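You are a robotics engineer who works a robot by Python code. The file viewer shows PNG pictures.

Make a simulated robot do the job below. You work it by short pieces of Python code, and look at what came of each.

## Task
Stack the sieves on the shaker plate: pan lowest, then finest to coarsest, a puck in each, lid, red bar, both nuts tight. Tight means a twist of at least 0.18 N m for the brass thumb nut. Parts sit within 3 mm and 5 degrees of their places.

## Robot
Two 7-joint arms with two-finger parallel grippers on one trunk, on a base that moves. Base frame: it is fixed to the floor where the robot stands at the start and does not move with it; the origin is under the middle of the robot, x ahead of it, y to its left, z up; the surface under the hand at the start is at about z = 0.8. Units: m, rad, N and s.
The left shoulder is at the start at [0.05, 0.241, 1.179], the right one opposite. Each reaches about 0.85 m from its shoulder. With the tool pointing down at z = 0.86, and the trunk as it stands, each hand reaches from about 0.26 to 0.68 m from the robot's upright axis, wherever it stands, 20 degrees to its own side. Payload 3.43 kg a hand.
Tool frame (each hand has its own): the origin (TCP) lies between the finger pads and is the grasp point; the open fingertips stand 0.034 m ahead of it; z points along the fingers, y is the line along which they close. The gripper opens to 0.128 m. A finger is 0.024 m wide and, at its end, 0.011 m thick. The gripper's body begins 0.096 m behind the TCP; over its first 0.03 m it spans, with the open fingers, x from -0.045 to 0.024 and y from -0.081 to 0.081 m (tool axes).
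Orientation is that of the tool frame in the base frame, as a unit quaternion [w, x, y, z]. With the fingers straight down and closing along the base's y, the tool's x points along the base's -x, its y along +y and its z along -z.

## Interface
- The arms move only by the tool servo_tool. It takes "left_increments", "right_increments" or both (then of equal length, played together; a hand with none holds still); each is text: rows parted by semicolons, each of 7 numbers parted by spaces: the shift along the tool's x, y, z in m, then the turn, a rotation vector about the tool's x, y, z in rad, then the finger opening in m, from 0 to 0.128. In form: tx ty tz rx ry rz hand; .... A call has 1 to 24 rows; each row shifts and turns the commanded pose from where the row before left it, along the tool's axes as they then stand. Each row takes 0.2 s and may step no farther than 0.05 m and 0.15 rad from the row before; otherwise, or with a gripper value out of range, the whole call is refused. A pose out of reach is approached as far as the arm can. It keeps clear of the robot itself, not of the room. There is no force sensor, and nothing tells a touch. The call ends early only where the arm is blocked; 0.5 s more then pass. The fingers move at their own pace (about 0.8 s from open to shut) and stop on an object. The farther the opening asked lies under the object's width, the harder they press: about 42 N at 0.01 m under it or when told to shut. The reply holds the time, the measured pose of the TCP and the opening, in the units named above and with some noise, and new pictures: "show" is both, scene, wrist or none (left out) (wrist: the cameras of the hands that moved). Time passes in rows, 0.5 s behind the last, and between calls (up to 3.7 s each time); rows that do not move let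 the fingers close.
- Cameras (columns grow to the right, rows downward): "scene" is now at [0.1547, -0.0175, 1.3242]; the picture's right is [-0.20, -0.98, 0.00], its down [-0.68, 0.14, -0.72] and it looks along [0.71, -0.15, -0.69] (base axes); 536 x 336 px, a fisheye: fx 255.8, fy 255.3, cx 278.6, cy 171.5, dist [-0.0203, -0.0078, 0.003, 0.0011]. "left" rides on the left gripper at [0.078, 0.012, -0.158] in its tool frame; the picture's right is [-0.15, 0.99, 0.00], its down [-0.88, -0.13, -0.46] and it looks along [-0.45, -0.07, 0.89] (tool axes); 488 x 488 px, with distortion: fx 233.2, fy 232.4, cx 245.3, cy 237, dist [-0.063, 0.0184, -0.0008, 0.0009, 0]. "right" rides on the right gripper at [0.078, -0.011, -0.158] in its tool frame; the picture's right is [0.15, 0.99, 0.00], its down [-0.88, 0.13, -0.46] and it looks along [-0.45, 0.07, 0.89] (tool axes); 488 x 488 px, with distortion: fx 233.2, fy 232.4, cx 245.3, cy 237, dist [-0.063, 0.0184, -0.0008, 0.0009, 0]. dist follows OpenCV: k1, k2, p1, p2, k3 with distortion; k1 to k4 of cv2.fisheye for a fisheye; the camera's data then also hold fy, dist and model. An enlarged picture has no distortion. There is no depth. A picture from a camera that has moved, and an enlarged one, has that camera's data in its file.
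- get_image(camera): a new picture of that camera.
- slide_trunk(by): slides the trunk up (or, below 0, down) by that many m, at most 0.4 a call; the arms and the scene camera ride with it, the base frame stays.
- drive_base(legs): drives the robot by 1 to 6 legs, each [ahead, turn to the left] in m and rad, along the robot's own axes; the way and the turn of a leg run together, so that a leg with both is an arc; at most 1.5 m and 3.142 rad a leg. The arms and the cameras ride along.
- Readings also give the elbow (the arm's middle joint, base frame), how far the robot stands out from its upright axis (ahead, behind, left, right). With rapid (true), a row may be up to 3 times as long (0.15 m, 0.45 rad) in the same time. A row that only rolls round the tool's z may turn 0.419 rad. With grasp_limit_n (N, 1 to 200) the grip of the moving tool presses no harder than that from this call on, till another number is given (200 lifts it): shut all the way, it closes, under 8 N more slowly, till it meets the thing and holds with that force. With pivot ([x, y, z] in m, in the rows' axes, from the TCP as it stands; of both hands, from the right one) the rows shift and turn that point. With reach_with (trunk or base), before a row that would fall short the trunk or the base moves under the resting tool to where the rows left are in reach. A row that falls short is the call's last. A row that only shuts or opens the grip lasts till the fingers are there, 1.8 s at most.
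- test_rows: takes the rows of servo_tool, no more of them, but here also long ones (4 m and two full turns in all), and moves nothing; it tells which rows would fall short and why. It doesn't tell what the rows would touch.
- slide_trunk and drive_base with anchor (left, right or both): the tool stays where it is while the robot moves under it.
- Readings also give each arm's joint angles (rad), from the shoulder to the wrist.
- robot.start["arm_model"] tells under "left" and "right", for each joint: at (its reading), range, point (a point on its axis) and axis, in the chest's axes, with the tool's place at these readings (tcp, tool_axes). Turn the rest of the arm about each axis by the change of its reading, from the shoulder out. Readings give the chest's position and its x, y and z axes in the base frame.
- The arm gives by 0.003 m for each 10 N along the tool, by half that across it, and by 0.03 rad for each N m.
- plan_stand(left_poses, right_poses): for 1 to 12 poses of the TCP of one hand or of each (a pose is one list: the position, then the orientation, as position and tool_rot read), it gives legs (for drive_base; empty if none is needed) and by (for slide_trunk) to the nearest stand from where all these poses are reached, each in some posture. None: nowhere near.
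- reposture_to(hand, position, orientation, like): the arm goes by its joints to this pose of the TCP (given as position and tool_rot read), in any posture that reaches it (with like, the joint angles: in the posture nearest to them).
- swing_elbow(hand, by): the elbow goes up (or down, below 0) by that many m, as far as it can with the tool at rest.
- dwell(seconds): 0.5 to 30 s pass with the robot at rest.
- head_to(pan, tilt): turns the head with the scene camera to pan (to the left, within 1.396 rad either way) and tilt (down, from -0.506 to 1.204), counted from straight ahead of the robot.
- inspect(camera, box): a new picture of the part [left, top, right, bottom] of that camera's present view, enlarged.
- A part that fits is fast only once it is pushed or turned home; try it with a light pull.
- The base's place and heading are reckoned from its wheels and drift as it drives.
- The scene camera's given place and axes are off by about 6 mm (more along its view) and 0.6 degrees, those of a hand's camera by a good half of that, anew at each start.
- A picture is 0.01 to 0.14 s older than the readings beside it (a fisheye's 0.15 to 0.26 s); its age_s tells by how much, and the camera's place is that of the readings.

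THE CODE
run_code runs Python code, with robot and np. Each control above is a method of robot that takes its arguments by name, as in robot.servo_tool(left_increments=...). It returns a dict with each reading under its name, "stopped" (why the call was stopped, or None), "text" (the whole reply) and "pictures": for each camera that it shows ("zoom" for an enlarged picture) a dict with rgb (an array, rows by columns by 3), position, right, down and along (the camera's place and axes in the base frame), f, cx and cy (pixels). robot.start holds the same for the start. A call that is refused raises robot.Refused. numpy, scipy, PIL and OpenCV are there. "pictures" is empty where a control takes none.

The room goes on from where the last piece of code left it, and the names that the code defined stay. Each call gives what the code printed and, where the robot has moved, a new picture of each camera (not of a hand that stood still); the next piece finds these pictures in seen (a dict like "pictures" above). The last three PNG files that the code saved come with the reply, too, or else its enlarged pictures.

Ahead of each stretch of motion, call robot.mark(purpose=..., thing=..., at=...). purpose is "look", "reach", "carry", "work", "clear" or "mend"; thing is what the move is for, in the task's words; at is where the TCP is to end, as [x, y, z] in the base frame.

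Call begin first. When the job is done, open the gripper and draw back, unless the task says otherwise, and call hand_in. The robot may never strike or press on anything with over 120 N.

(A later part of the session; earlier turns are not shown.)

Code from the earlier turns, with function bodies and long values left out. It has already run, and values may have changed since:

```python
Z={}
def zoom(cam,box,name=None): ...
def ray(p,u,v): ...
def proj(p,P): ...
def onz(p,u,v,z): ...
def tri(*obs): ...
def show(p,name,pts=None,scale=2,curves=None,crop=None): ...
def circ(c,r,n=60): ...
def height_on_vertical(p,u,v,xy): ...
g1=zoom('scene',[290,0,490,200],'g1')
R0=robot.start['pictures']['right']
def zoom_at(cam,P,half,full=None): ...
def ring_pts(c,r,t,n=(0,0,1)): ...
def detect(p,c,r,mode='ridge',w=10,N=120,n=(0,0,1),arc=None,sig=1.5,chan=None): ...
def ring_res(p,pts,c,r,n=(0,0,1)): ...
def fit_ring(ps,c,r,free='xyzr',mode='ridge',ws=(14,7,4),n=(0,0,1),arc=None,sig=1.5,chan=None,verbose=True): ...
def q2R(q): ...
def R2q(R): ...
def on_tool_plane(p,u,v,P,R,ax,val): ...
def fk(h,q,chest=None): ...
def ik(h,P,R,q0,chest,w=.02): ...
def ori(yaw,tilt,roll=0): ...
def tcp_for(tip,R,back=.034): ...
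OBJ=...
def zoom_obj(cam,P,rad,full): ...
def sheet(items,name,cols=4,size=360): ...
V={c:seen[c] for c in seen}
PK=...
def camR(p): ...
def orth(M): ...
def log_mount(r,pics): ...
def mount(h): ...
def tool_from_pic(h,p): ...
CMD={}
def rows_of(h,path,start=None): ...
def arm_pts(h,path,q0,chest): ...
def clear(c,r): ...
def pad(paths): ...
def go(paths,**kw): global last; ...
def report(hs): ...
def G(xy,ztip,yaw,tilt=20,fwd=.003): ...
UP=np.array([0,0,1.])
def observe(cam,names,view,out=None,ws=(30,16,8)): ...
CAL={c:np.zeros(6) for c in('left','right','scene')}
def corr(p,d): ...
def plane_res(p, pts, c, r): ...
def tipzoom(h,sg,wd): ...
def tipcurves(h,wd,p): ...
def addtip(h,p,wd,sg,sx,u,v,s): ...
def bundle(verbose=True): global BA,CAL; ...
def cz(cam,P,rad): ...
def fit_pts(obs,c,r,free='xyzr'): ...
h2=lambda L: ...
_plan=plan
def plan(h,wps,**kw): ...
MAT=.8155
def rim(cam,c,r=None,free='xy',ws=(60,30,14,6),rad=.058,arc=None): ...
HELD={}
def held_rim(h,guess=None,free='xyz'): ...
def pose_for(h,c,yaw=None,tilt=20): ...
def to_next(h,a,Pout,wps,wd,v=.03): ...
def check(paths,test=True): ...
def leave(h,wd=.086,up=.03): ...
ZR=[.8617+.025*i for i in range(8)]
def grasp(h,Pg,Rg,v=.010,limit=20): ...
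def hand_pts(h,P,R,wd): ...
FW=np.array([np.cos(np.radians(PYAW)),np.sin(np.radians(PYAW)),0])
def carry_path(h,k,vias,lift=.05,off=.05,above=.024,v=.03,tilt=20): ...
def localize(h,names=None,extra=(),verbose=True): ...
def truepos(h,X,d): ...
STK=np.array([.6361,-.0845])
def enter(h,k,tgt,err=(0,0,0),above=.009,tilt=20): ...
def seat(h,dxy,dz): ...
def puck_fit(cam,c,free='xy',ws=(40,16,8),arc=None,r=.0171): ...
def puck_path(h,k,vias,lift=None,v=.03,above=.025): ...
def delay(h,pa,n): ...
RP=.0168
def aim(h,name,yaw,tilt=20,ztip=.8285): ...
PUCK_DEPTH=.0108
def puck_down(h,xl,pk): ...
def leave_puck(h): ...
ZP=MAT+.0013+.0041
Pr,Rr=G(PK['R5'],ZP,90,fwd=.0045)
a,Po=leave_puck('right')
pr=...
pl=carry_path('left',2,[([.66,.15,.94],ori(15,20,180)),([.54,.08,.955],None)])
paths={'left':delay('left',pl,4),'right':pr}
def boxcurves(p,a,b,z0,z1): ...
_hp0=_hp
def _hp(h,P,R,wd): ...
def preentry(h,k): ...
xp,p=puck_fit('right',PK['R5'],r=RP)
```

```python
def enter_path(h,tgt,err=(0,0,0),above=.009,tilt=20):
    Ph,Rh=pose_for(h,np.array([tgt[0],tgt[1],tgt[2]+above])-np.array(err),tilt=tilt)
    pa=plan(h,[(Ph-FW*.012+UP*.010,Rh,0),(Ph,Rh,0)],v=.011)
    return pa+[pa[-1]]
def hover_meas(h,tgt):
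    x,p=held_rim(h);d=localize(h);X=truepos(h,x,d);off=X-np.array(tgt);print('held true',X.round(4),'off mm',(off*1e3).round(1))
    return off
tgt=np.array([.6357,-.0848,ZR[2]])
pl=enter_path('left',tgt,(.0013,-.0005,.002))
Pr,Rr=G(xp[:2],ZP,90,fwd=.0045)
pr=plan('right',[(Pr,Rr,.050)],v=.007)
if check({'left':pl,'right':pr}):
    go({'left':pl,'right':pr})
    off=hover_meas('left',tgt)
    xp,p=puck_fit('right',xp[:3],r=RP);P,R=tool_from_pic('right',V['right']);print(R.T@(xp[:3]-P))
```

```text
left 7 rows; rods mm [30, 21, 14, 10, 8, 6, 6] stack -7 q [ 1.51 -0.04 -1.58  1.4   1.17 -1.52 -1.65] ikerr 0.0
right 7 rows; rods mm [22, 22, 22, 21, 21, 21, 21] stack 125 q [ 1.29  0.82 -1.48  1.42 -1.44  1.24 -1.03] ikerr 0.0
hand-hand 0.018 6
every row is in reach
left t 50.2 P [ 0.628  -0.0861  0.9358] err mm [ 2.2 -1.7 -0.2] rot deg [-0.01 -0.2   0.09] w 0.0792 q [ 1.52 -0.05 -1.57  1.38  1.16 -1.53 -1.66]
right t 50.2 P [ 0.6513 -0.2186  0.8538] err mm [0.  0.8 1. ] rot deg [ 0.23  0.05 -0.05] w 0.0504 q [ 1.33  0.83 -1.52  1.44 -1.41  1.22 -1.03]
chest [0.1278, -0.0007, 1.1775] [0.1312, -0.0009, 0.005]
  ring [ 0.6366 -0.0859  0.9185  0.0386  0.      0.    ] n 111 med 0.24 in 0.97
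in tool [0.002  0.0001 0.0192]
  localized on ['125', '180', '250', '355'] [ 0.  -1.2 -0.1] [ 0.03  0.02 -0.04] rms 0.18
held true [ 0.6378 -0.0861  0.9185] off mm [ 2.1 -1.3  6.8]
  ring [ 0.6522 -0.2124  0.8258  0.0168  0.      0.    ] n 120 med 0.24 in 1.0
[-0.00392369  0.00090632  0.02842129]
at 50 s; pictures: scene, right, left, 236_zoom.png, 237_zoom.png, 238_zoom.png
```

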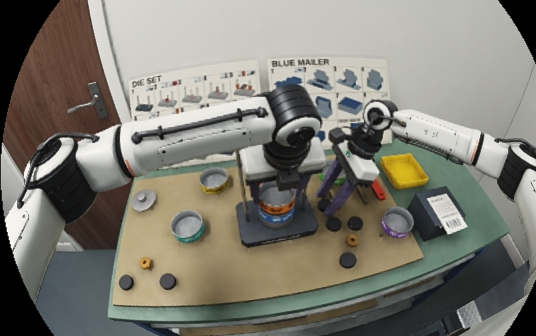

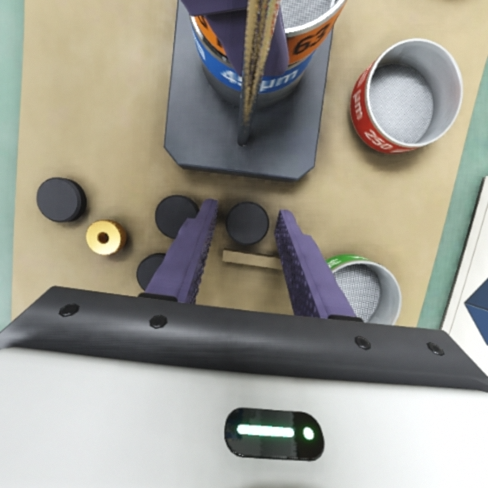

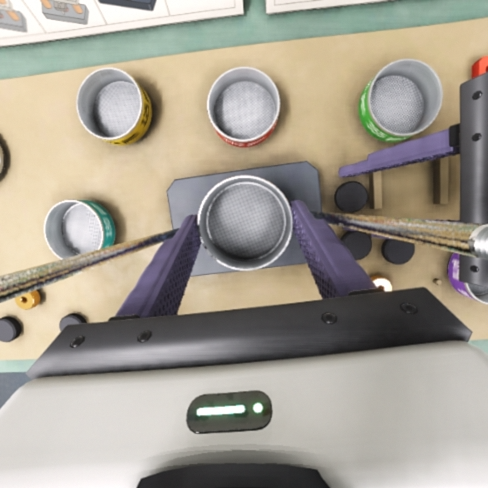

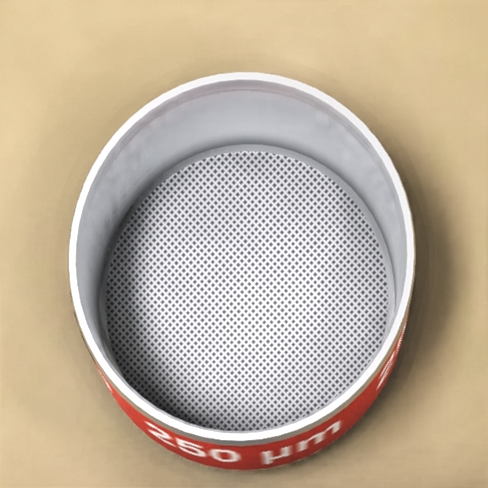

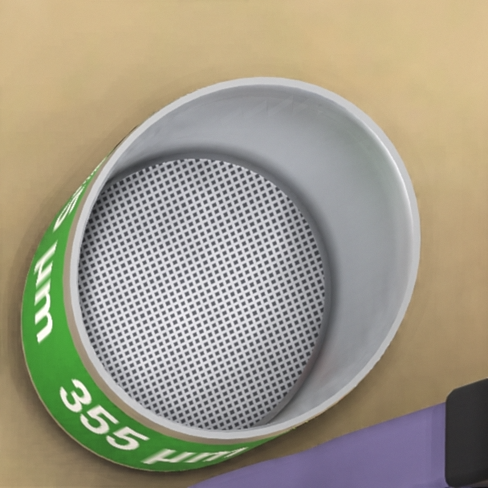

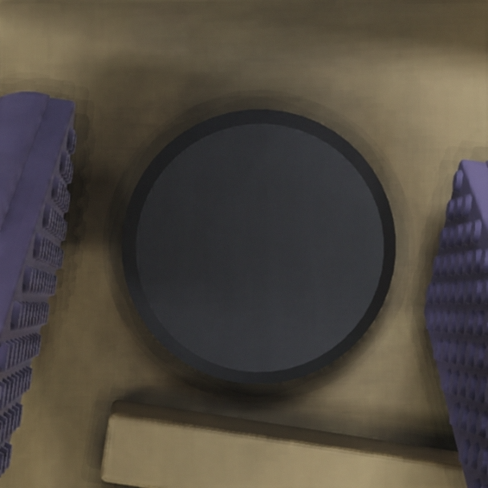

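```python
robot.mark(purpose='reach',thing='puck',at=list(map(float,Pr)))
go({'right':[(Pr,Rr,0.)]},grasp_limit_n=20)
def fresh(*cams):
    for c in cams: V[c]=robot.get_image(camera=c)['pictures'][c]
fresh('left');print((tool_from_pic('left',V['left'])[0]-CMD['left'][0])*1e3)
off=hover_meas('left',tgt)
def held_puck(h,c=None):
    P,R=tool_from_pic(h,V[h]);c=P+R@np.array([-.003,0,.028])
    p=cz(h,c,.034);x=fit_ring(p,c,RP,'xy',mode='down',ws=(24,12),verbose=False);x=fit_ring(p,x[:3],RP,'xyz',mode='down',ws=(8,4));HELD[h]=R.T@(x[:3]-P);print('puck in tool',HELD[h].round(4))
held_puck('right')
```

```text
right t 52.1 P [ 0.6514 -0.2187  0.8536] err mm [0.1 0.8 0.8] rot deg [ 0.22  0.08 -0.05] w 0.0364 q [ 1.33  0.83 -1.52  1.43 -1.41  1.22 -1.03]
chest [0.1278, -0.0007, 1.1775] [0.1313, -0.0009, 0.005]
[ 2.04032112 -1.74152885 -0.23430103]
  ring [ 0.6364 -0.0859  0.9185  0.0386  0.      0.    ] n 111 med 0.24 in 0.97
in tool [0.0021 0.0001 0.0192]
  localized on ['125', '180', '250', '355'] [ 0.1 -1.1  0. ] [ 0.04  0.01 -0.05] rms 0.16
held true [ 0.6376 -0.0862  0.9183] off mm [ 1.9 -1.4  6.6]
  ring [ 0.6509 -0.2127  0.8258  0.0168  0.      0.    ] n 111 med 0.01 in 1.0
puck in tool [-0.004  -0.0004  0.0282]
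at 52 s; pictures: scene, right, 246_zoom.png, 247_zoom.png, 248_zoom.png
```

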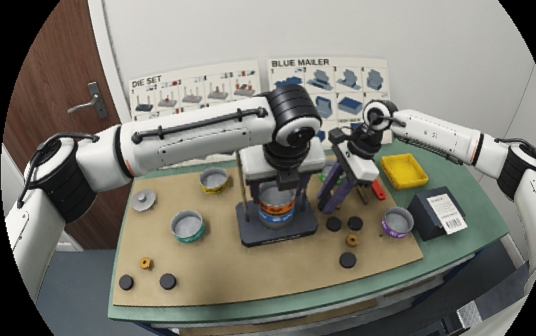

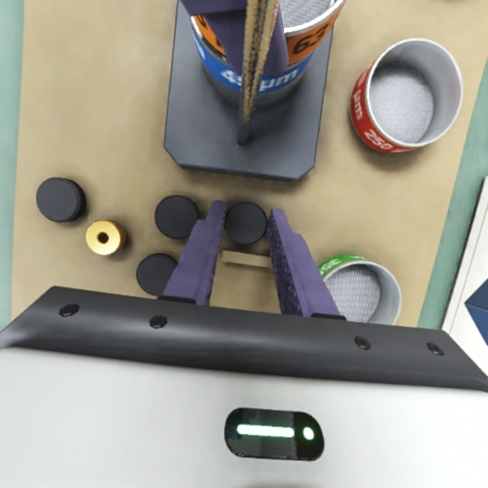

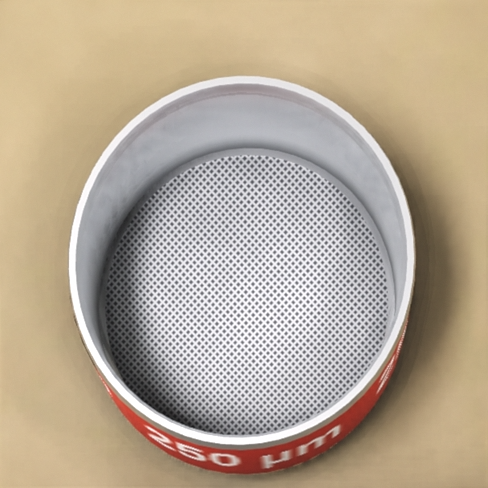

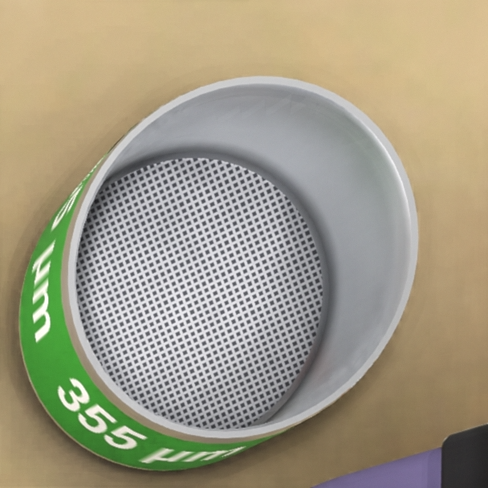

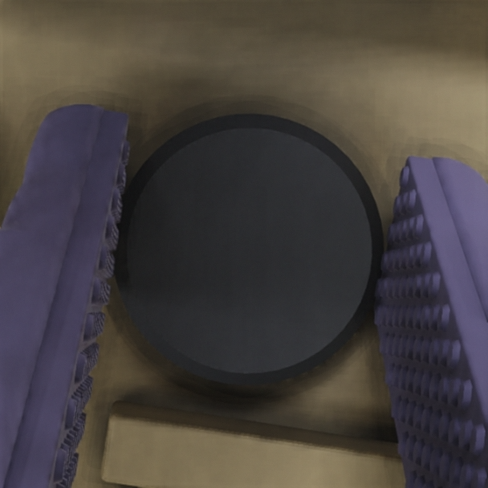

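```python
def seat(h,off,press=.0008):
    P,R,_=CMD[h];d=-np.array([off[0],off[1],0]);dz=off[2]+press
    pa=[(P+d-UP*max(0,off[2]-.0075),R,0),(P+d-UP*dz*.45,R,0),(P+d-UP*dz*.8,R,0),(P+d-UP*dz,R,0)]
    go({h:pa})
    x,p=held_rim(h);d=localize(h);X=truepos(h,x,d);print('held true',X.round(4))
    fresh('scene');show(cz('scene',X-UP*.02,.05),'a.png')
    return X
robot.mark(purpose='carry',thing='63 µm sieve',at=list(map(float,pose_for('left',tgt)[0])))
X=seat('left',off)
```

```text
left t 53.2 P [ 0.6256 -0.0852  0.9287] err mm [ 1.7 -2.1  0.1] rot deg [-0.02 -0.22  0.1 ] w 0.0792 q [ 1.5  -0.04 -1.58  1.4   1.16 -1.52 -1.65]
chest [0.1278, -0.0007, 1.1775] [0.1313, -0.0009, 0.005]
  ring [ 0.6342 -0.085   0.9114  0.0386  0.      0.    ] n 113 med 0.01 in 0.96
in tool [0.002  0.0001 0.0193]
  localized on ['125', '180', '250', '355'] [-0.5 -0.3 -0.7] [ 0.02 -0.01 -0.01] rms 0.15
held true [ 0.6347 -0.0846  0.912 ]
at 53 s; pictures: scene, left, a.png
```

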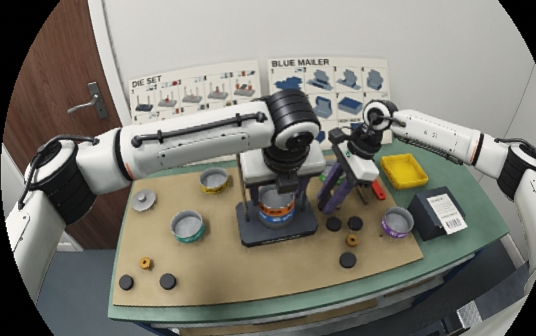

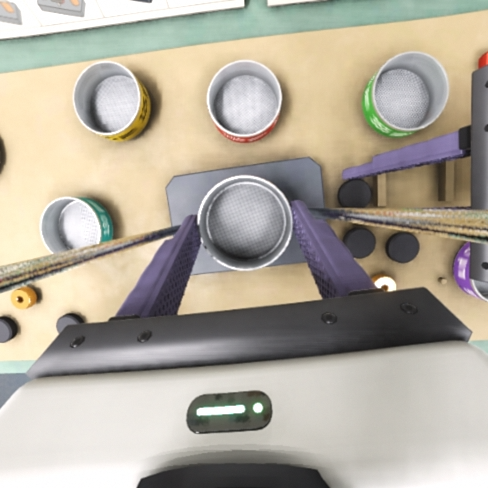

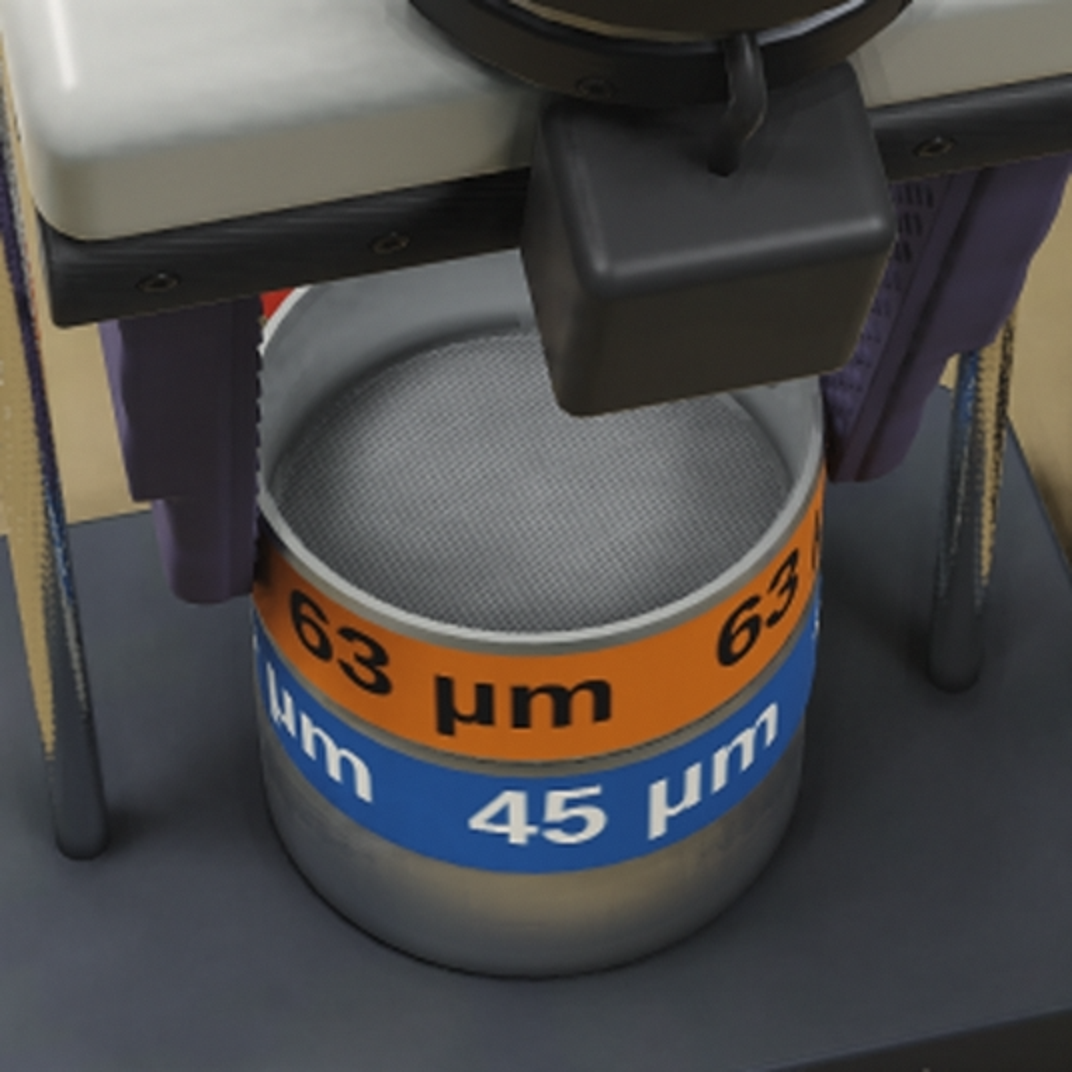

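```python
STACK_TOP=ZR[2];STK=np.array([.6355,-.0847])
xp,p=puck_fit('scene',PK['L2'],r=RP);xp1,p=puck_fit('scene',PK['L1'],r=RP)
PK['L2']=[.5095,.1805,.8258];PK['L1']=[.5105,.288,.8258]
Pg,Rg=G(PK['L2'],ZP,-30,fwd=.0045)
a,Po=leave('left')
pl=to_next('left',a,Po,[(np.array([.53,.07,.965]),ori(-15,20,180)),(Pg+UP*.06+[0,-.015,0],Rg),(Pg+UP*.035,Rg)],.058)
robot.mark(purpose='clear',thing='63 µm sieve',at=list(map(float,Po)))
go({'left':pl[:5]})
pr=puck_path('right',2,[([.62,-.255,.93],ori(75,20,180)),([.545,-.22,.97],ori(35,20,180))],lift=.03)
paths={'left':pl[5:],'right':pr+[pr[-1]]}
check(paths)
```

```text
ring [0.5088 0.179  0.8265 0.0168 0.     0.    ] n 120 med 0.26 in 1.0
  ring [0.5101 0.2877 0.8265 0.0168 0.     0.    ] n 101 med 0.24 in 0.95
left t 55.5 P [ 0.6074 -0.0855  0.9591] err mm [ 1.5 -1.9  0.4] rot deg [ 0.05 -0.19  0.11] w 0.0861 q [ 1.55 -0.04 -1.54  1.48  1.19 -1.59 -1.61]
chest [0.1278, -0.0007, 1.1775] [0.1313, -0.0009, 0.005]
left 14 rows; rods mm [23, 49, 69, 71, 74, 76, 83, 95, 110, 128, 148, 169, 183, 188, 188, 188, 188, 188, 188, 188, 188, 188] stack 142 q [ 1.37  1.09 -1.63  2.38  1.07 -1.23 -2.31] ikerr 0.0
right 22 rows; rods mm [21, 30, 45, 58, 61, 65, 70, 78, 83, 80, 71, 66, 67, 61, 51, 46, 41, 34, 30, 18, 13, 13] stack 121 q [ 1.55  0.51 -1.52  1.84 -1.91  1.52  1.3 ] ikerr 0.0
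hand-hand 0.047 0
every row is in reach
at 55 s; pictures: scene, left, 260_zoom.png, 261_zoom.png
```

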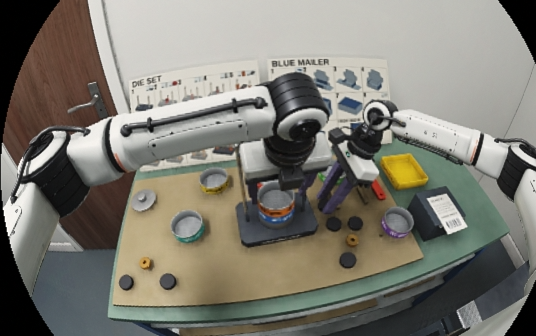

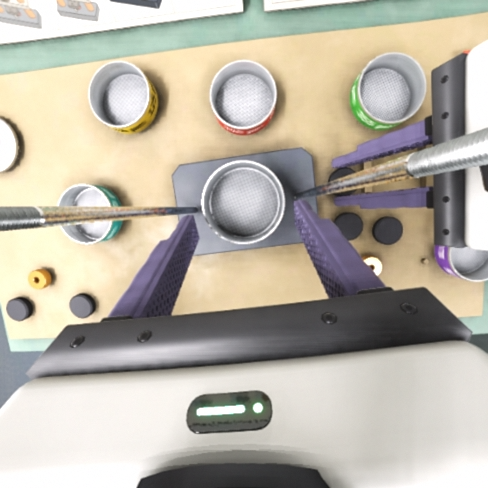

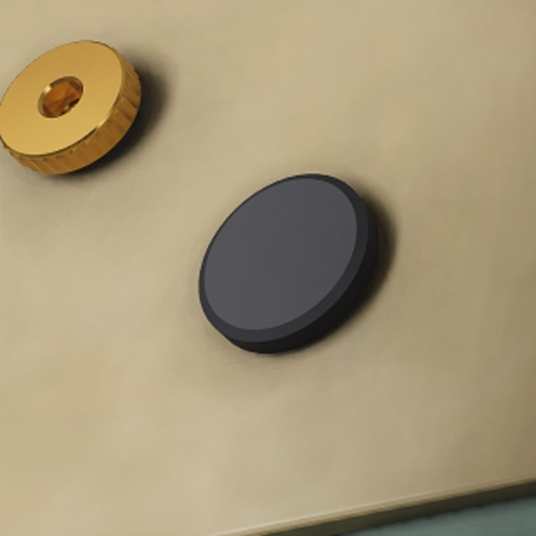

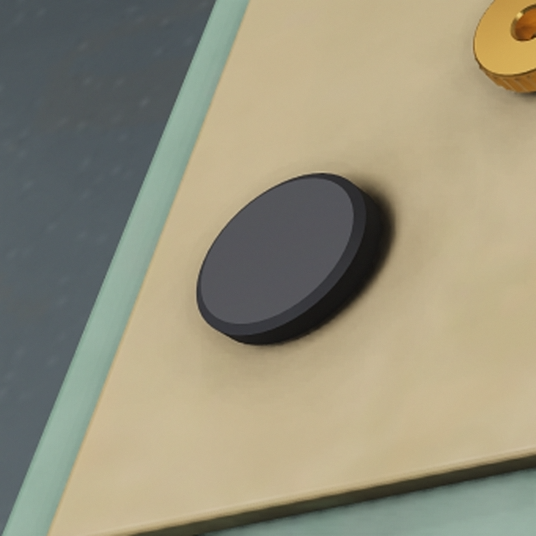

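```python
robot.mark(purpose='carry',thing='puck',at=list(map(float,pose_for('right',[*STK,ZR[2]-PUCK_DEPTH])[0])))
go(paths)
def over_meas(h,k):
    xl,p=rim(h,[*STK,ZR[k]],free='xyz',ws=(20,10),rad=.06)
    P,R=tool_from_pic(h,V[h]);pk=P+R@HELD[h];print('puck',pk.round(4),'off mm',((pk-xl[:3])*1e3).round(1))
    show(p,'a.png',curves=[circ(xl[:3],BA),circ(pk,RP,20)],scale=1)
    return xl,pk
xl,pk=over_meas('right',2)
xp,p=puck_fit('left',PK['L2'],r=RP);show(p,'b.png',curves=[circ(xp[:3],RP)],scale=1)
```

```text
left t 60.0 P [0.5035 0.1818 0.886 ] err mm [ 0.2 -2.2 -1.8] rot deg [-0.05 -0.18 -0.  ] w 0.0584 q [ 1.35  1.08 -1.63  2.38  1.05 -1.23 -2.3 ]
right t 60.0 P [ 0.6283 -0.0844  0.9647] err mm [-1.3  0.9  0.2] rot deg [0.01 0.08 0.19] w 0.0364 q [ 1.56  0.51 -1.53  1.85 -1.91  1.51  1.31]
chest [0.1288, -0.0006, 1.1805] [0.1313, -0.0009, 0.005]
  ring [ 0.634  -0.0833  0.9115  0.0386  0.      0.    ] n 83 med 0.02 in 0.96
puck [ 0.6341 -0.0838  0.9369] off mm [ 0.1 -0.5 25.4]
  ring [0.5081 0.18   0.8258 0.0168 0.     0.    ] n 106 med 0.22 in 0.98
at 60 s; pictures: scene, right, left, a.png, b.png
```

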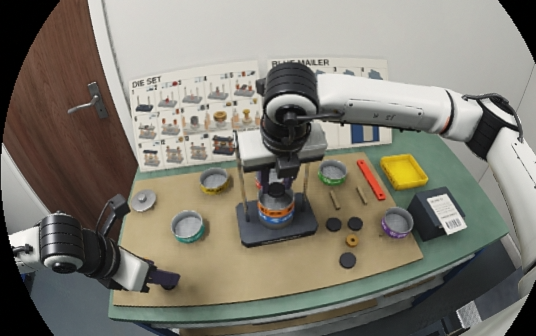

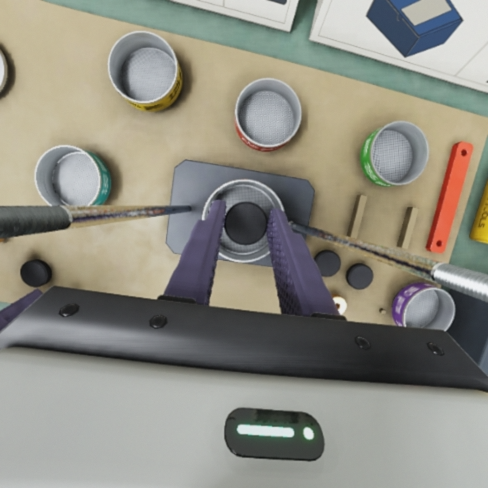

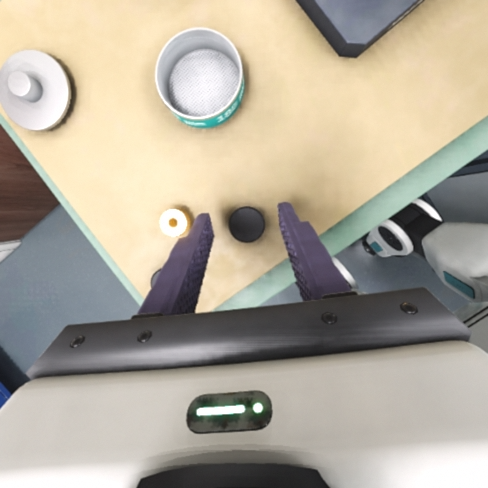

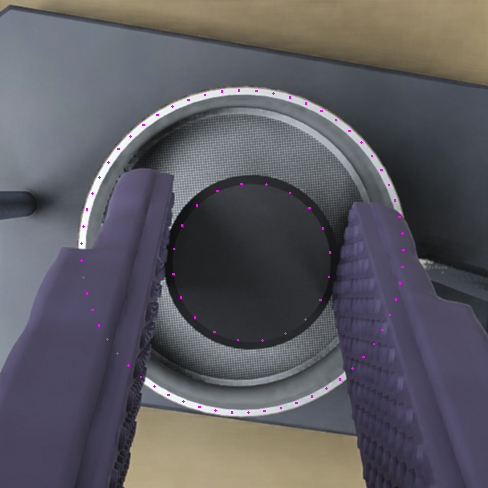

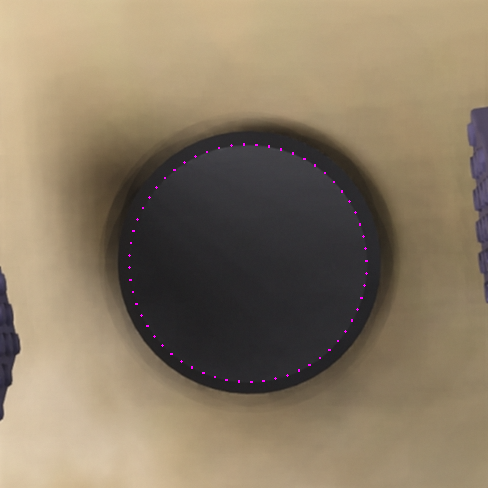

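```python
def aim_puck(h,xp,yaw,tilt=20,dz=0):
    P,R=tool_from_pic(h,V[h]);e=P-CMD[h][0]
    return G(xp[:2]-e[:2]*.6,MAT+.0013+.012*np.sin(np.radians(tilt))+dz,yaw,tilt,fwd=.0045*tilt/20)
def same_len(a,b):
    n=max(len(a),len(b));return a+[a[-1]]*(n-len(a)),b+[b[-1]]*(n-len(b))
Pg,Rg=aim_puck('left',xp,-30,dz=.0003)
pl,pr=same_len(plan('left',[(Pg,Rg,.058)],v=.007),puck_down('right',xl,pk))
pl+=[pl[-1],(Pg,Rg,0.)];pr+=[pr[-1],(pr[-1][0],pr[-1][1],.0415)]
go({'left':pl,'right':pr},grasp_limit_n=20)
def puck_check(h,k):
    xl,p=rim(h,[*STK,ZR[k]],free='xyz',ws=(20,10),rad=.06)
    q=cz(h,[*STK,ZR[k]-.011],.034);xp=fit_ring(q,[xl[0],xl[1],xl[2]-.011],RP,'xyz',mode='down',ws=(20,10,4))
    print('puck vs rim mm',((xp-xl)[:3]*1e3).round(1));show(p,'a.png',scale=1)
puck_check('right',2);held_puck('left')
```

```text
left t 63.6 P [0.5041 0.182  0.8525] err mm [ 2.3 -2.9 -0.6] rot deg [-0.02 -0.25 -0.12] w 0.0366 q [ 1.27  1.07 -1.68  2.34  0.94 -1.17 -2.28]
right t 63.6 P [ 0.6274 -0.084   0.9274] err mm [-2.1  0.9 -1. ] rot deg [0.16 0.02 0.14] w 0.0413 q [ 1.49  0.51 -1.58  1.84 -1.98  1.46  1.32]
chest [0.1288, -0.0006, 1.1805] [0.1313, -0.0009, 0.005]
  ring [ 0.6328 -0.0836  0.9104  0.0386  0.      0.    ] n 87 med 0.02 in 0.99
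  ring [ 0.633  -0.0839  0.8994  0.0168  0.      0.    ] n 120 med 0.01 in 1.0
puck vs rim mm [  0.2  -0.3 -11. ]
  ring [0.5087 0.1792 0.8261 0.0168 0.     0.    ] n 88 med 0.05 in 0.98
puck in tool [-0.0041  0.0003  0.0267]
at 64 s; pictures: scene, right, left, a.png
```

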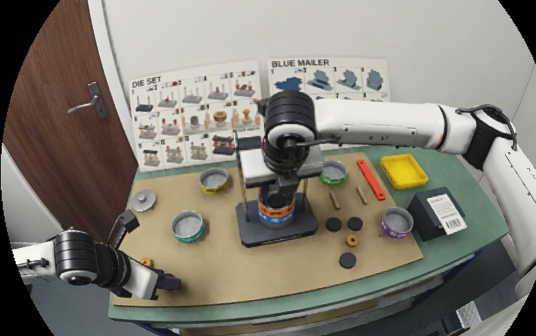

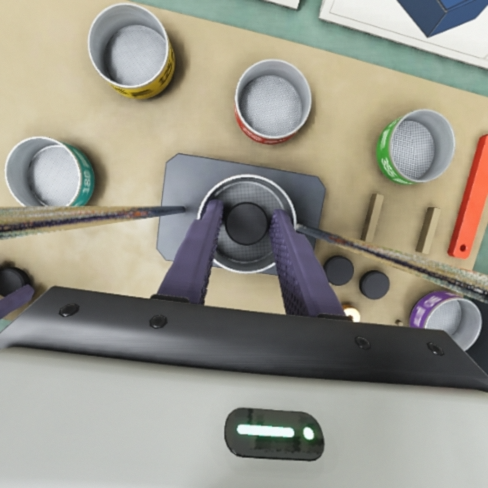

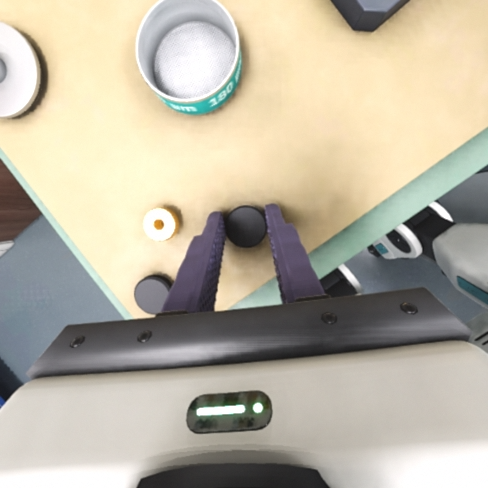

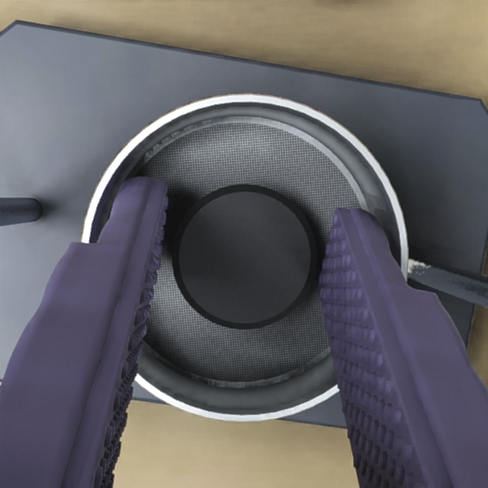

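```python
s5=corr(Z['s5'],CAL['scene'])
b=onz(s5,748/2,620/2,.8105);print('box near-left',b,height_on_vertical(s5,835/2,527/2,b[:2]),onz(s5,662/2,308/2,height_on_vertical(s5,835/2,527/2,b[:2])[2]))
print('peg',onz(s5,430/2,549/2,.8235),'bar end',onz(s5,430/2,335/2,.8255))
Pg,Rg=G(OBJ['90'],.8285,75)
a,Po=leave_puck('right')
pr=to_next('right',a,Po,[(np.array([.535,-.20,.965]),ori(25,20,180)),(Pg+UP*.06+[0,.02,0],Rg),(Pg+UP*.038,Rg)],.11,v=.03)
pl=plan('left',[(CMD['left'][0]+UP*.04,CMD['left'][1],0),(np.array([.53,.17,.95]),ori(-20,20,180),0)],v=.02)
paths={'left':pl,'right':pr+[pr[-1]]};check(paths)
```

```text
box near-left [ 0.48254449 -0.43226165  0.8105    ] [ 0.4821 -0.4325  0.8788] [ 0.58809691 -0.43635069  0.8788    ]
peg [ 0.53086283 -0.3169476   0.8235    ] bar end [ 0.63164408 -0.37209694  0.8255    ]
left 7 rows; rods mm [190, 189, 186, 179, 173, 170, 169, 169, 169, 169, 169, 169, 169, 169, 169, 169, 169, 169, 169, 169, 169] stack 239 q [ 1.49  0.97 -1.52  2.33  1.23 -1.41 -2.12] ikerr 0.0
right 21 rows; rods mm [13, 13, 13, 13, 28, 41, 61, 64, 70, 78, 80, 87, 95, 107, 123, 140, 159, 179, 194, 201, 201] stack 103 q [ 1.38  1.43 -1.55  1.8  -1.34  1.22 -1.02] ikerr 0.0
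hand-hand 0.104 6
every row is in reach
at 64 s; pictures: scene
```

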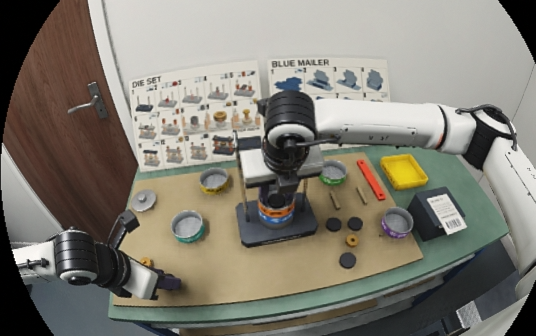

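```python
robot.mark(purpose='clear',thing='puck',at=list(map(float,Po)))
go({'right':pr[:4]})
robot.mark(purpose='reach',thing='90 µm sieve',at=list(map(float,Pg)))
go({'left':pl,'right':pr[4:]+[pr[-1]]})
Pg,Rg=aim('right','90',75)
x,p=rim('right',OBJ['90'],free='xyzab',ws=(24,12,6))
fresh('scene');xs,ps=rim('scene',[*STK,ZR[2]],free='xyz',ws=(16,8));show(ps,'a.png',scale=1)
```

```text
right t 64.7 P [ 0.6283 -0.0845  0.9594] err mm [-1.2  0.3 -1. ] rot deg [0.19 0.03 0.12] w 0.0413 q [ 1.54  0.52 -1.53  1.85 -1.92  1.51  1.31]
chest [0.1287, -0.0006, 1.1805] [0.1313, -0.0009, 0.005]
left t 68.3 P [0.5315 0.1697 0.9482] err mm [ 1.5 -0.3 -1.8] rot deg [-0.21 -0.16 -0.05] w 0.0366 q [ 1.5   0.97 -1.54  2.32  1.23 -1.39 -2.12]
right t 68.3 P [ 0.5464 -0.3797  0.8996] err mm [1.5 0.  1.2] rot deg [0.   0.13 0.16] w 0.1103 q [ 1.32  1.43 -1.48  1.79 -1.34  1.23 -1.02]
chest [0.1286, -0.0005, 1.1792] [0.1313, -0.0009, 0.005]
  ring [ 0.5477 -0.3721  0.8451  0.0386  0.      0.    ] n 120 med 0.01 in 1.0
  ring [ 0.5478 -0.3719  0.8451  0.0386  0.0105  0.0168] n 120 med 0.03 in 1.0
  ring [ 0.6343 -0.0854  0.9113  0.0386  0.      0.    ] n 120 med 0.24 in 0.99
at 68 s; pictures: scene, right, left, a.png
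```

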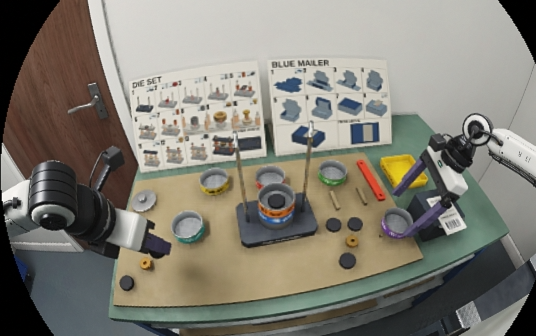

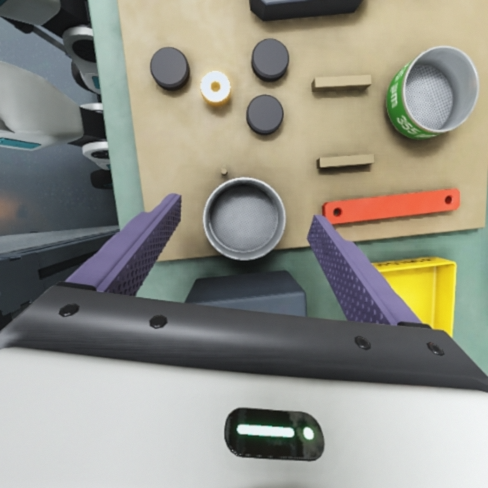

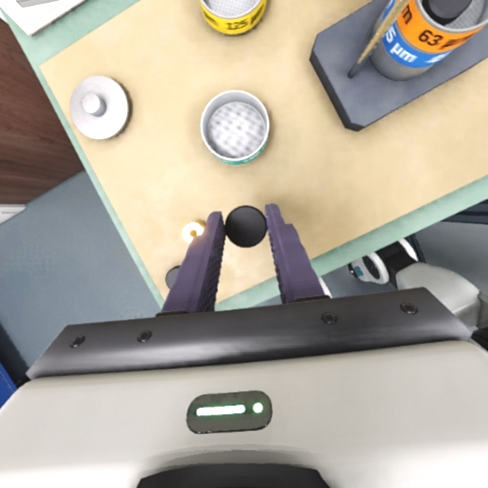

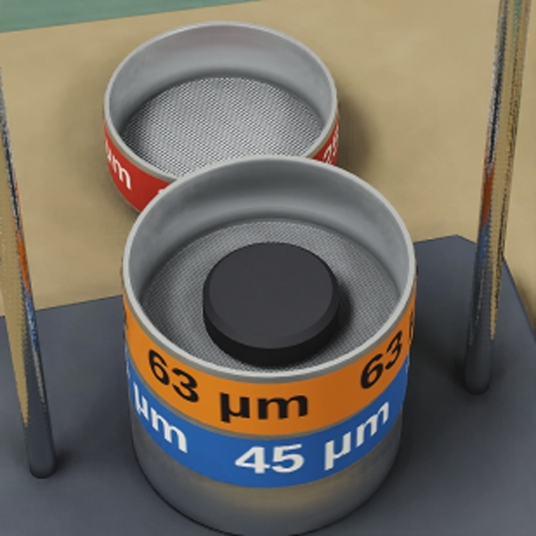

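```python
bz=cz('right',[.70,-.375,.825],.09);Z['bar']=bz
grasp('right',Pg,Rg,v=.009)
x,p=held_rim('right',np.array([.002,0,.019]))
ONMAT=['125','180','250','355']
pr=carry_path('right',3,[([.535,-.22,.97],ori(30,20,180))])
ok=check({'right':pr})
```

```text
right t 72.7 P [ 0.5448 -0.3778  0.8599] err mm [ 0.1  2.6 -0.5] rot deg [-0.06 -0.04  0.01] w 0.0792 q [ 1.25  1.41 -1.52  1.77 -1.37  1.13 -1.05]
chest [0.1285, -0.0005, 1.1792] [0.1313, -0.0009, 0.005]
  ring [ 0.5465 -0.3698  0.8452  0.0386  0.      0.    ] n 120 med 0.22 in 1.0
in tool [ 0.0027 -0.0004  0.0166]
right 16 rows; rods mm [196, 192, 177, 155, 134, 114, 95, 78, 64, 54, 51, 54, 50, 41, 35, 35] stack 10 q [ 1.52  0.55 -1.46  2.04 -1.91  1.62  1.44] ikerr 0.0
hand-hand 0.104 14
every row is in reach
at 73 s; pictures: scene, right, 291_zoom.png, 294_zoom.png
```

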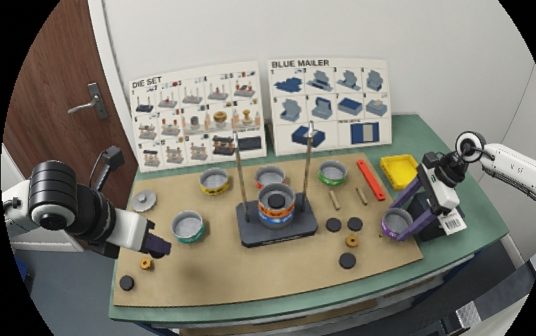

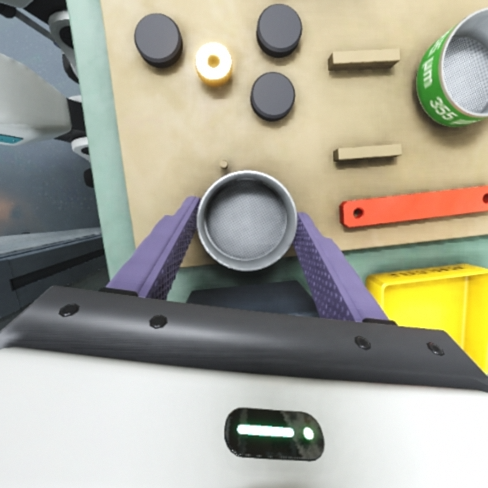

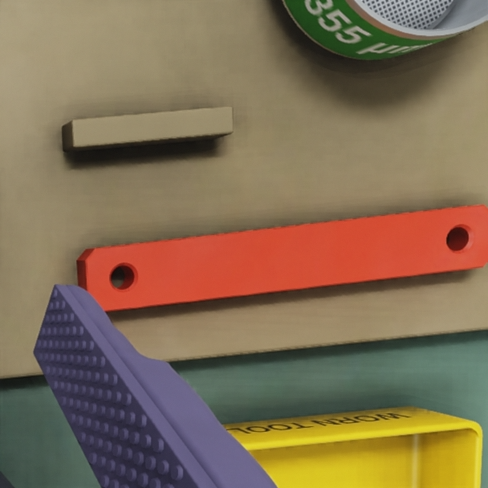

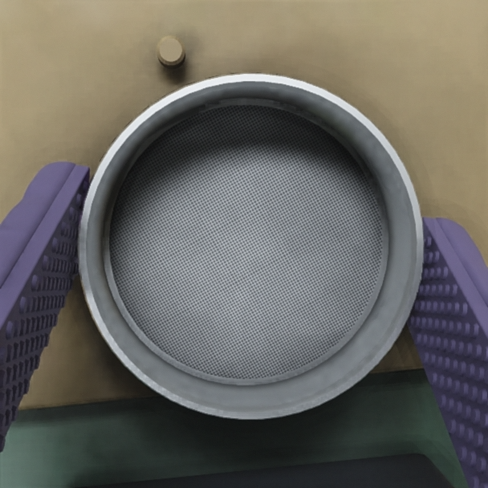

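```python
robot.mark(purpose='carry',thing='90 µm sieve',at=list(map(float,pose_for('right',[*STK,ZR[3]])[0])))
go({'right':pr})
L=preentry('right',3)
if np.linalg.norm(L[:2]-STK)<.0025 and abs(L[2]-ZR[2])<.002:
    tgt=np.array([*(L[:2]*.6+np.array([.6346,-.085])*.4),ZR[3]])
    go({'right':enter_path('right',tgt,(0,0,0),above=.010)})
    off=hover_meas('right',tgt)
    fresh('scene');show(cz('scene',tgt-UP*.01,.05),'b.png',scale=1)
```

```text
right t 76.1 P [ 0.5777 -0.0866  0.9747] err mm [ 0.3  0.4 -0.7] rot deg [ 0.16 -0.07  0.1 ] w 0.0792 q [ 1.6   0.56 -1.53  2.05 -1.87  1.57  1.45]
chest [0.1287, -0.001, 1.1762] [0.1313, -0.0009, 0.005]
  ring [ 0.586  -0.0859  0.9595  0.0386  0.      0.    ] n 115 med 0.21 in 0.94
in tool [ 0.0026 -0.0004  0.0171]
  ring [ 0.634  -0.0839  0.9115  0.0386  0.      0.    ] n 64 med 0.01 in 1.0
  localized on ['125', '180', '250', '355'] [ 1.  -0.5 -0.1] [-0.08  0.06  0.08] rms 0.18
lower true [ 0.6345 -0.0852  0.9116] held true [ 0.5865 -0.087   0.9596]
right t 77.8 P [ 0.6268 -0.0863  0.9604] err mm [ 0.6 -0.5 -1.4] rot deg [ 0.24 -0.17  0.15] w 0.0792 q [ 1.57  0.52 -1.54  1.86 -1.9   1.5   1.32]
chest [0.1287, -0.0009, 1.1762] [0.1313, -0.0009, 0.005]
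  ring [ 0.6351 -0.0856  0.9453  0.0386  0.      0.    ] n 116 med 0.23 in 0.94
in tool [ 0.0026 -0.0003  0.0171]
  localized on ['125', '180', '250', '355'] [ 0.2 -0.4 -1.5] [-0.07  0.08  0.04] rms 0.18
held true [ 0.6355 -0.0859  0.9468] off mm [ 1.  -0.8 10.1]
at 78 s; pictures: scene, right, a.png, b.png
```

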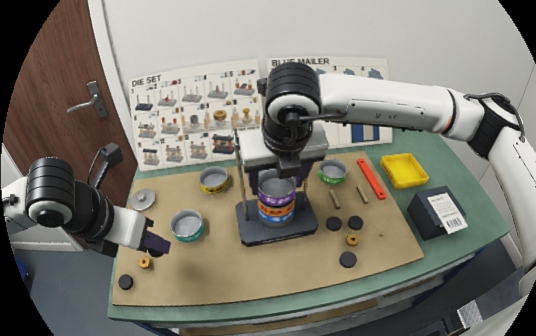

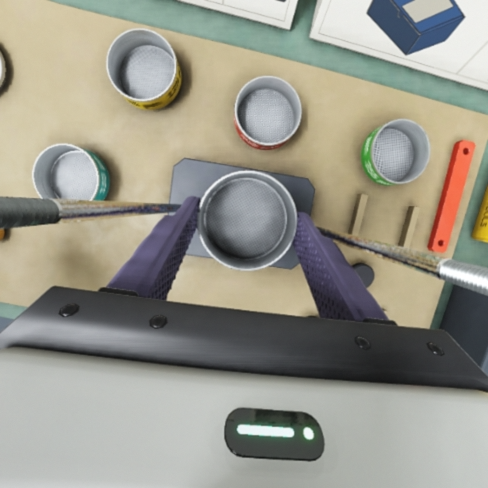

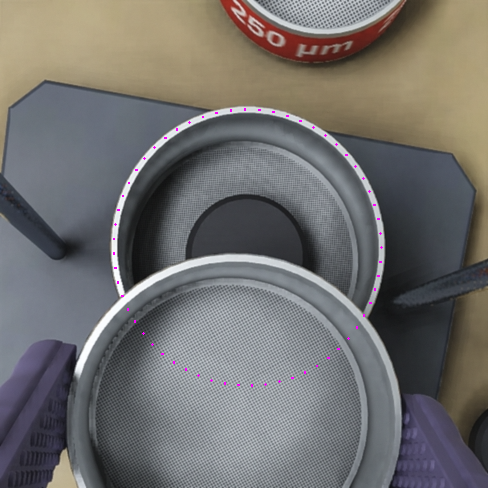

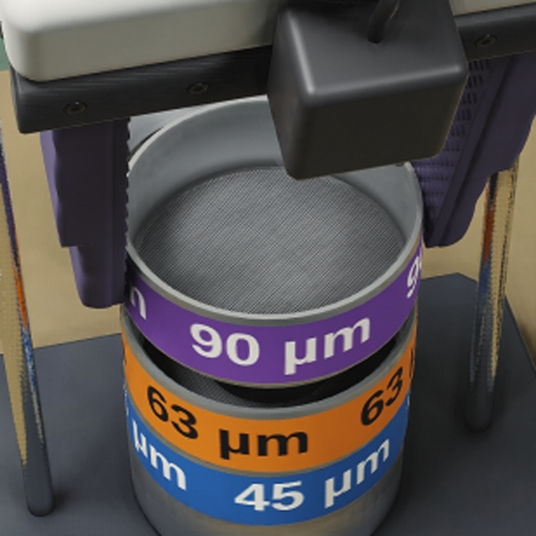

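```python
X=seat('right',np.array([.0007,-.0010,off[2]]),press=.0005)
```

```text
right t 79.0 P [ 0.6247 -0.0842  0.9511] err mm [-0.8  0.6 -0.2] rot deg [-0.04 -0.19  0.16] w 0.0792 q [ 1.55  0.52 -1.56  1.86 -1.93  1.49  1.33]
chest [0.1285, -0.001, 1.1763] [0.1313, -0.0009, 0.005]
  ring [ 0.633  -0.0836  0.936   0.0386  0.      0.    ] n 116 med 0.03 in 0.94
in tool [ 0.0026 -0.0003  0.0171]
  localized on ['125', '180', '250', '355'] [ 1.9 -1.4 -0.5] [-0.09 -0.04  0.1 ] rms 0.22
held true [ 0.6345 -0.0851  0.9364]
at 79 s; pictures: scene, right, a.png
```

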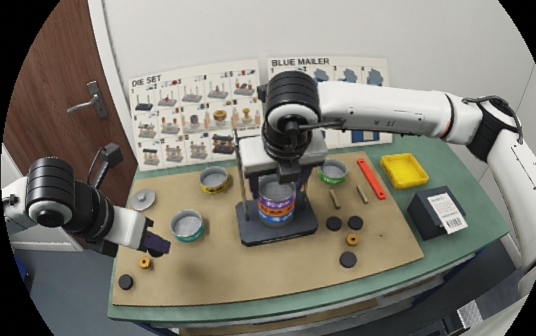

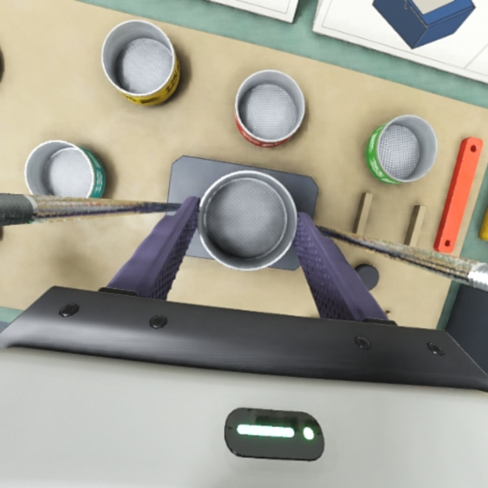

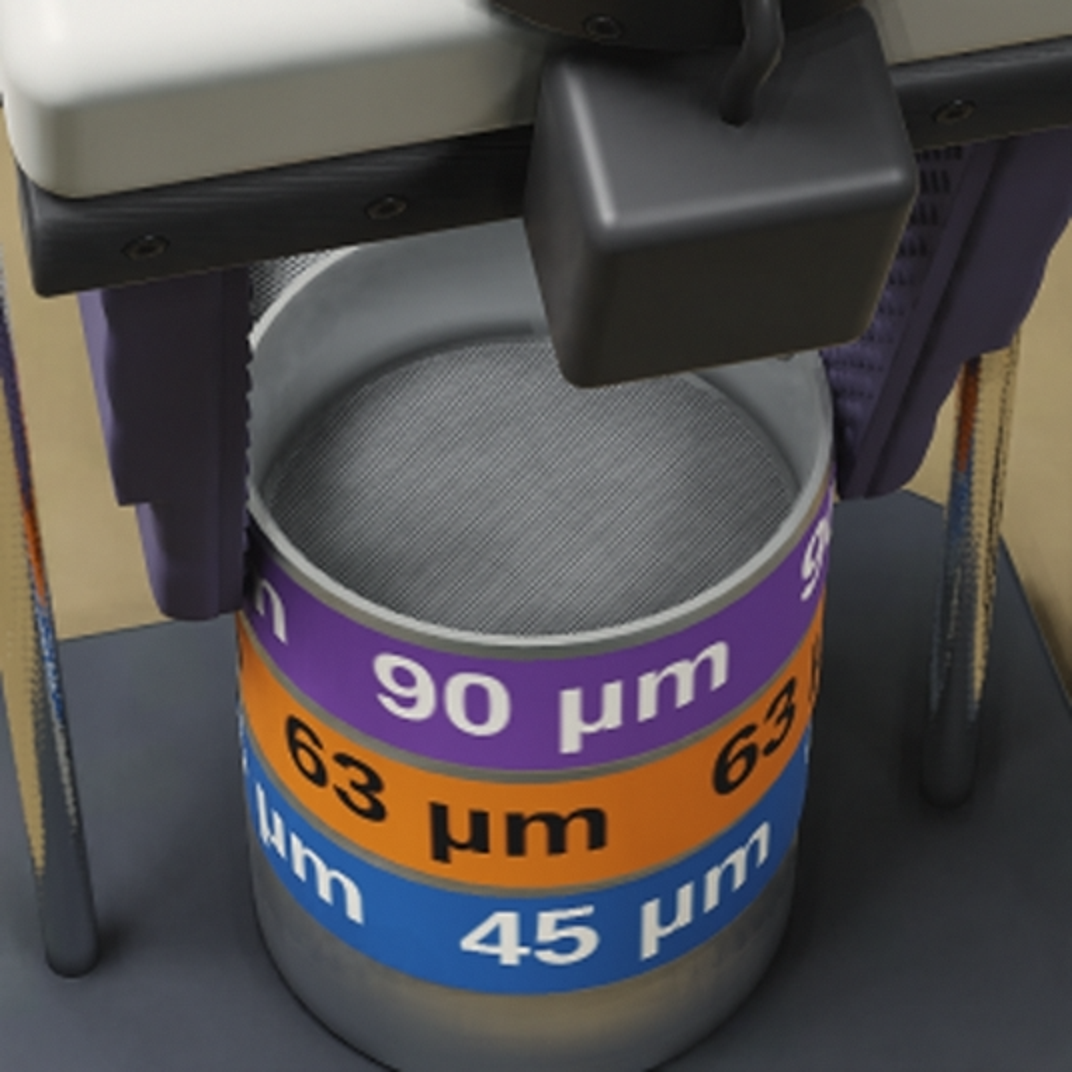

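```python
STACK_TOP=ZR[3];STK=np.array([.6347,-.0849])
Pg,Rg=G(PK['R2'],ZP,108,fwd=.0045)
a,Po=leave('right')
pr=to_next('right',a,Po,[(np.array([.545,-.2,.975]),ori(40,20,180)),(Pg+UP*.06+[-.005,0,0],ori(95,20,180)),(Pg+UP*.035,Rg)],.050)
robot.mark(purpose='clear',thing='90 µm sieve',at=list(map(float,Po)))
go({'right':pr[:5]})
held_puck('left') if fresh('left') is None else 0
pl=puck_path('left',3,[([.53,.06,.985],None)])
paths={'left':delay('left',pl,5)+[pl[-1]],'right':pr[5:]}
if check(paths):
    robot.mark(purpose='carry',thing='puck',at=list(map(float,pose_for('left',[*STK,ZR[3]-PUCK_DEPTH])[0])))
```

```text
right t 80.7 P [ 0.6055 -0.0845  0.981 ] err mm [-2.1  0.9 -0.3] rot deg [ 0.08 -0.11  0.13] w 0.0865 q [ 1.6   0.53 -1.51  1.93 -1.87  1.56  1.36]
chest [0.1286, -0.001, 1.1762] [0.1313, -0.0009, 0.005]
  ring [0.5362 0.1673 0.9221 0.0168 0.     0.    ] n 117 med 0.22 in 0.97
puck in tool [-0.0041  0.0003  0.0267]
left 22 rows; rods mm [169, 169, 169, 169, 169, 157, 138, 116, 97, 81, 72, 73, 69, 62, 52, 46, 42, 35, 31, 18, 13, 13] stack 131 q [ 1.62 -0.04 -1.52  1.38  1.26 -1.58 -1.69] ikerr 0.0
right 18 rows; rods mm [22, 48, 69, 67, 62, 62, 68, 74, 77, 79, 80, 82, 85, 91, 97, 98, 95, 94, 94, 94, 94, 94] stack 139 q [ 1.35  1.04 -1.48  1.63 -1.34  1.39 -1.35] ikerr 0.0
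hand-hand 0.06 14
every row is in reach
at 81 s; pictures: scene, right, 328_zoom.png
```

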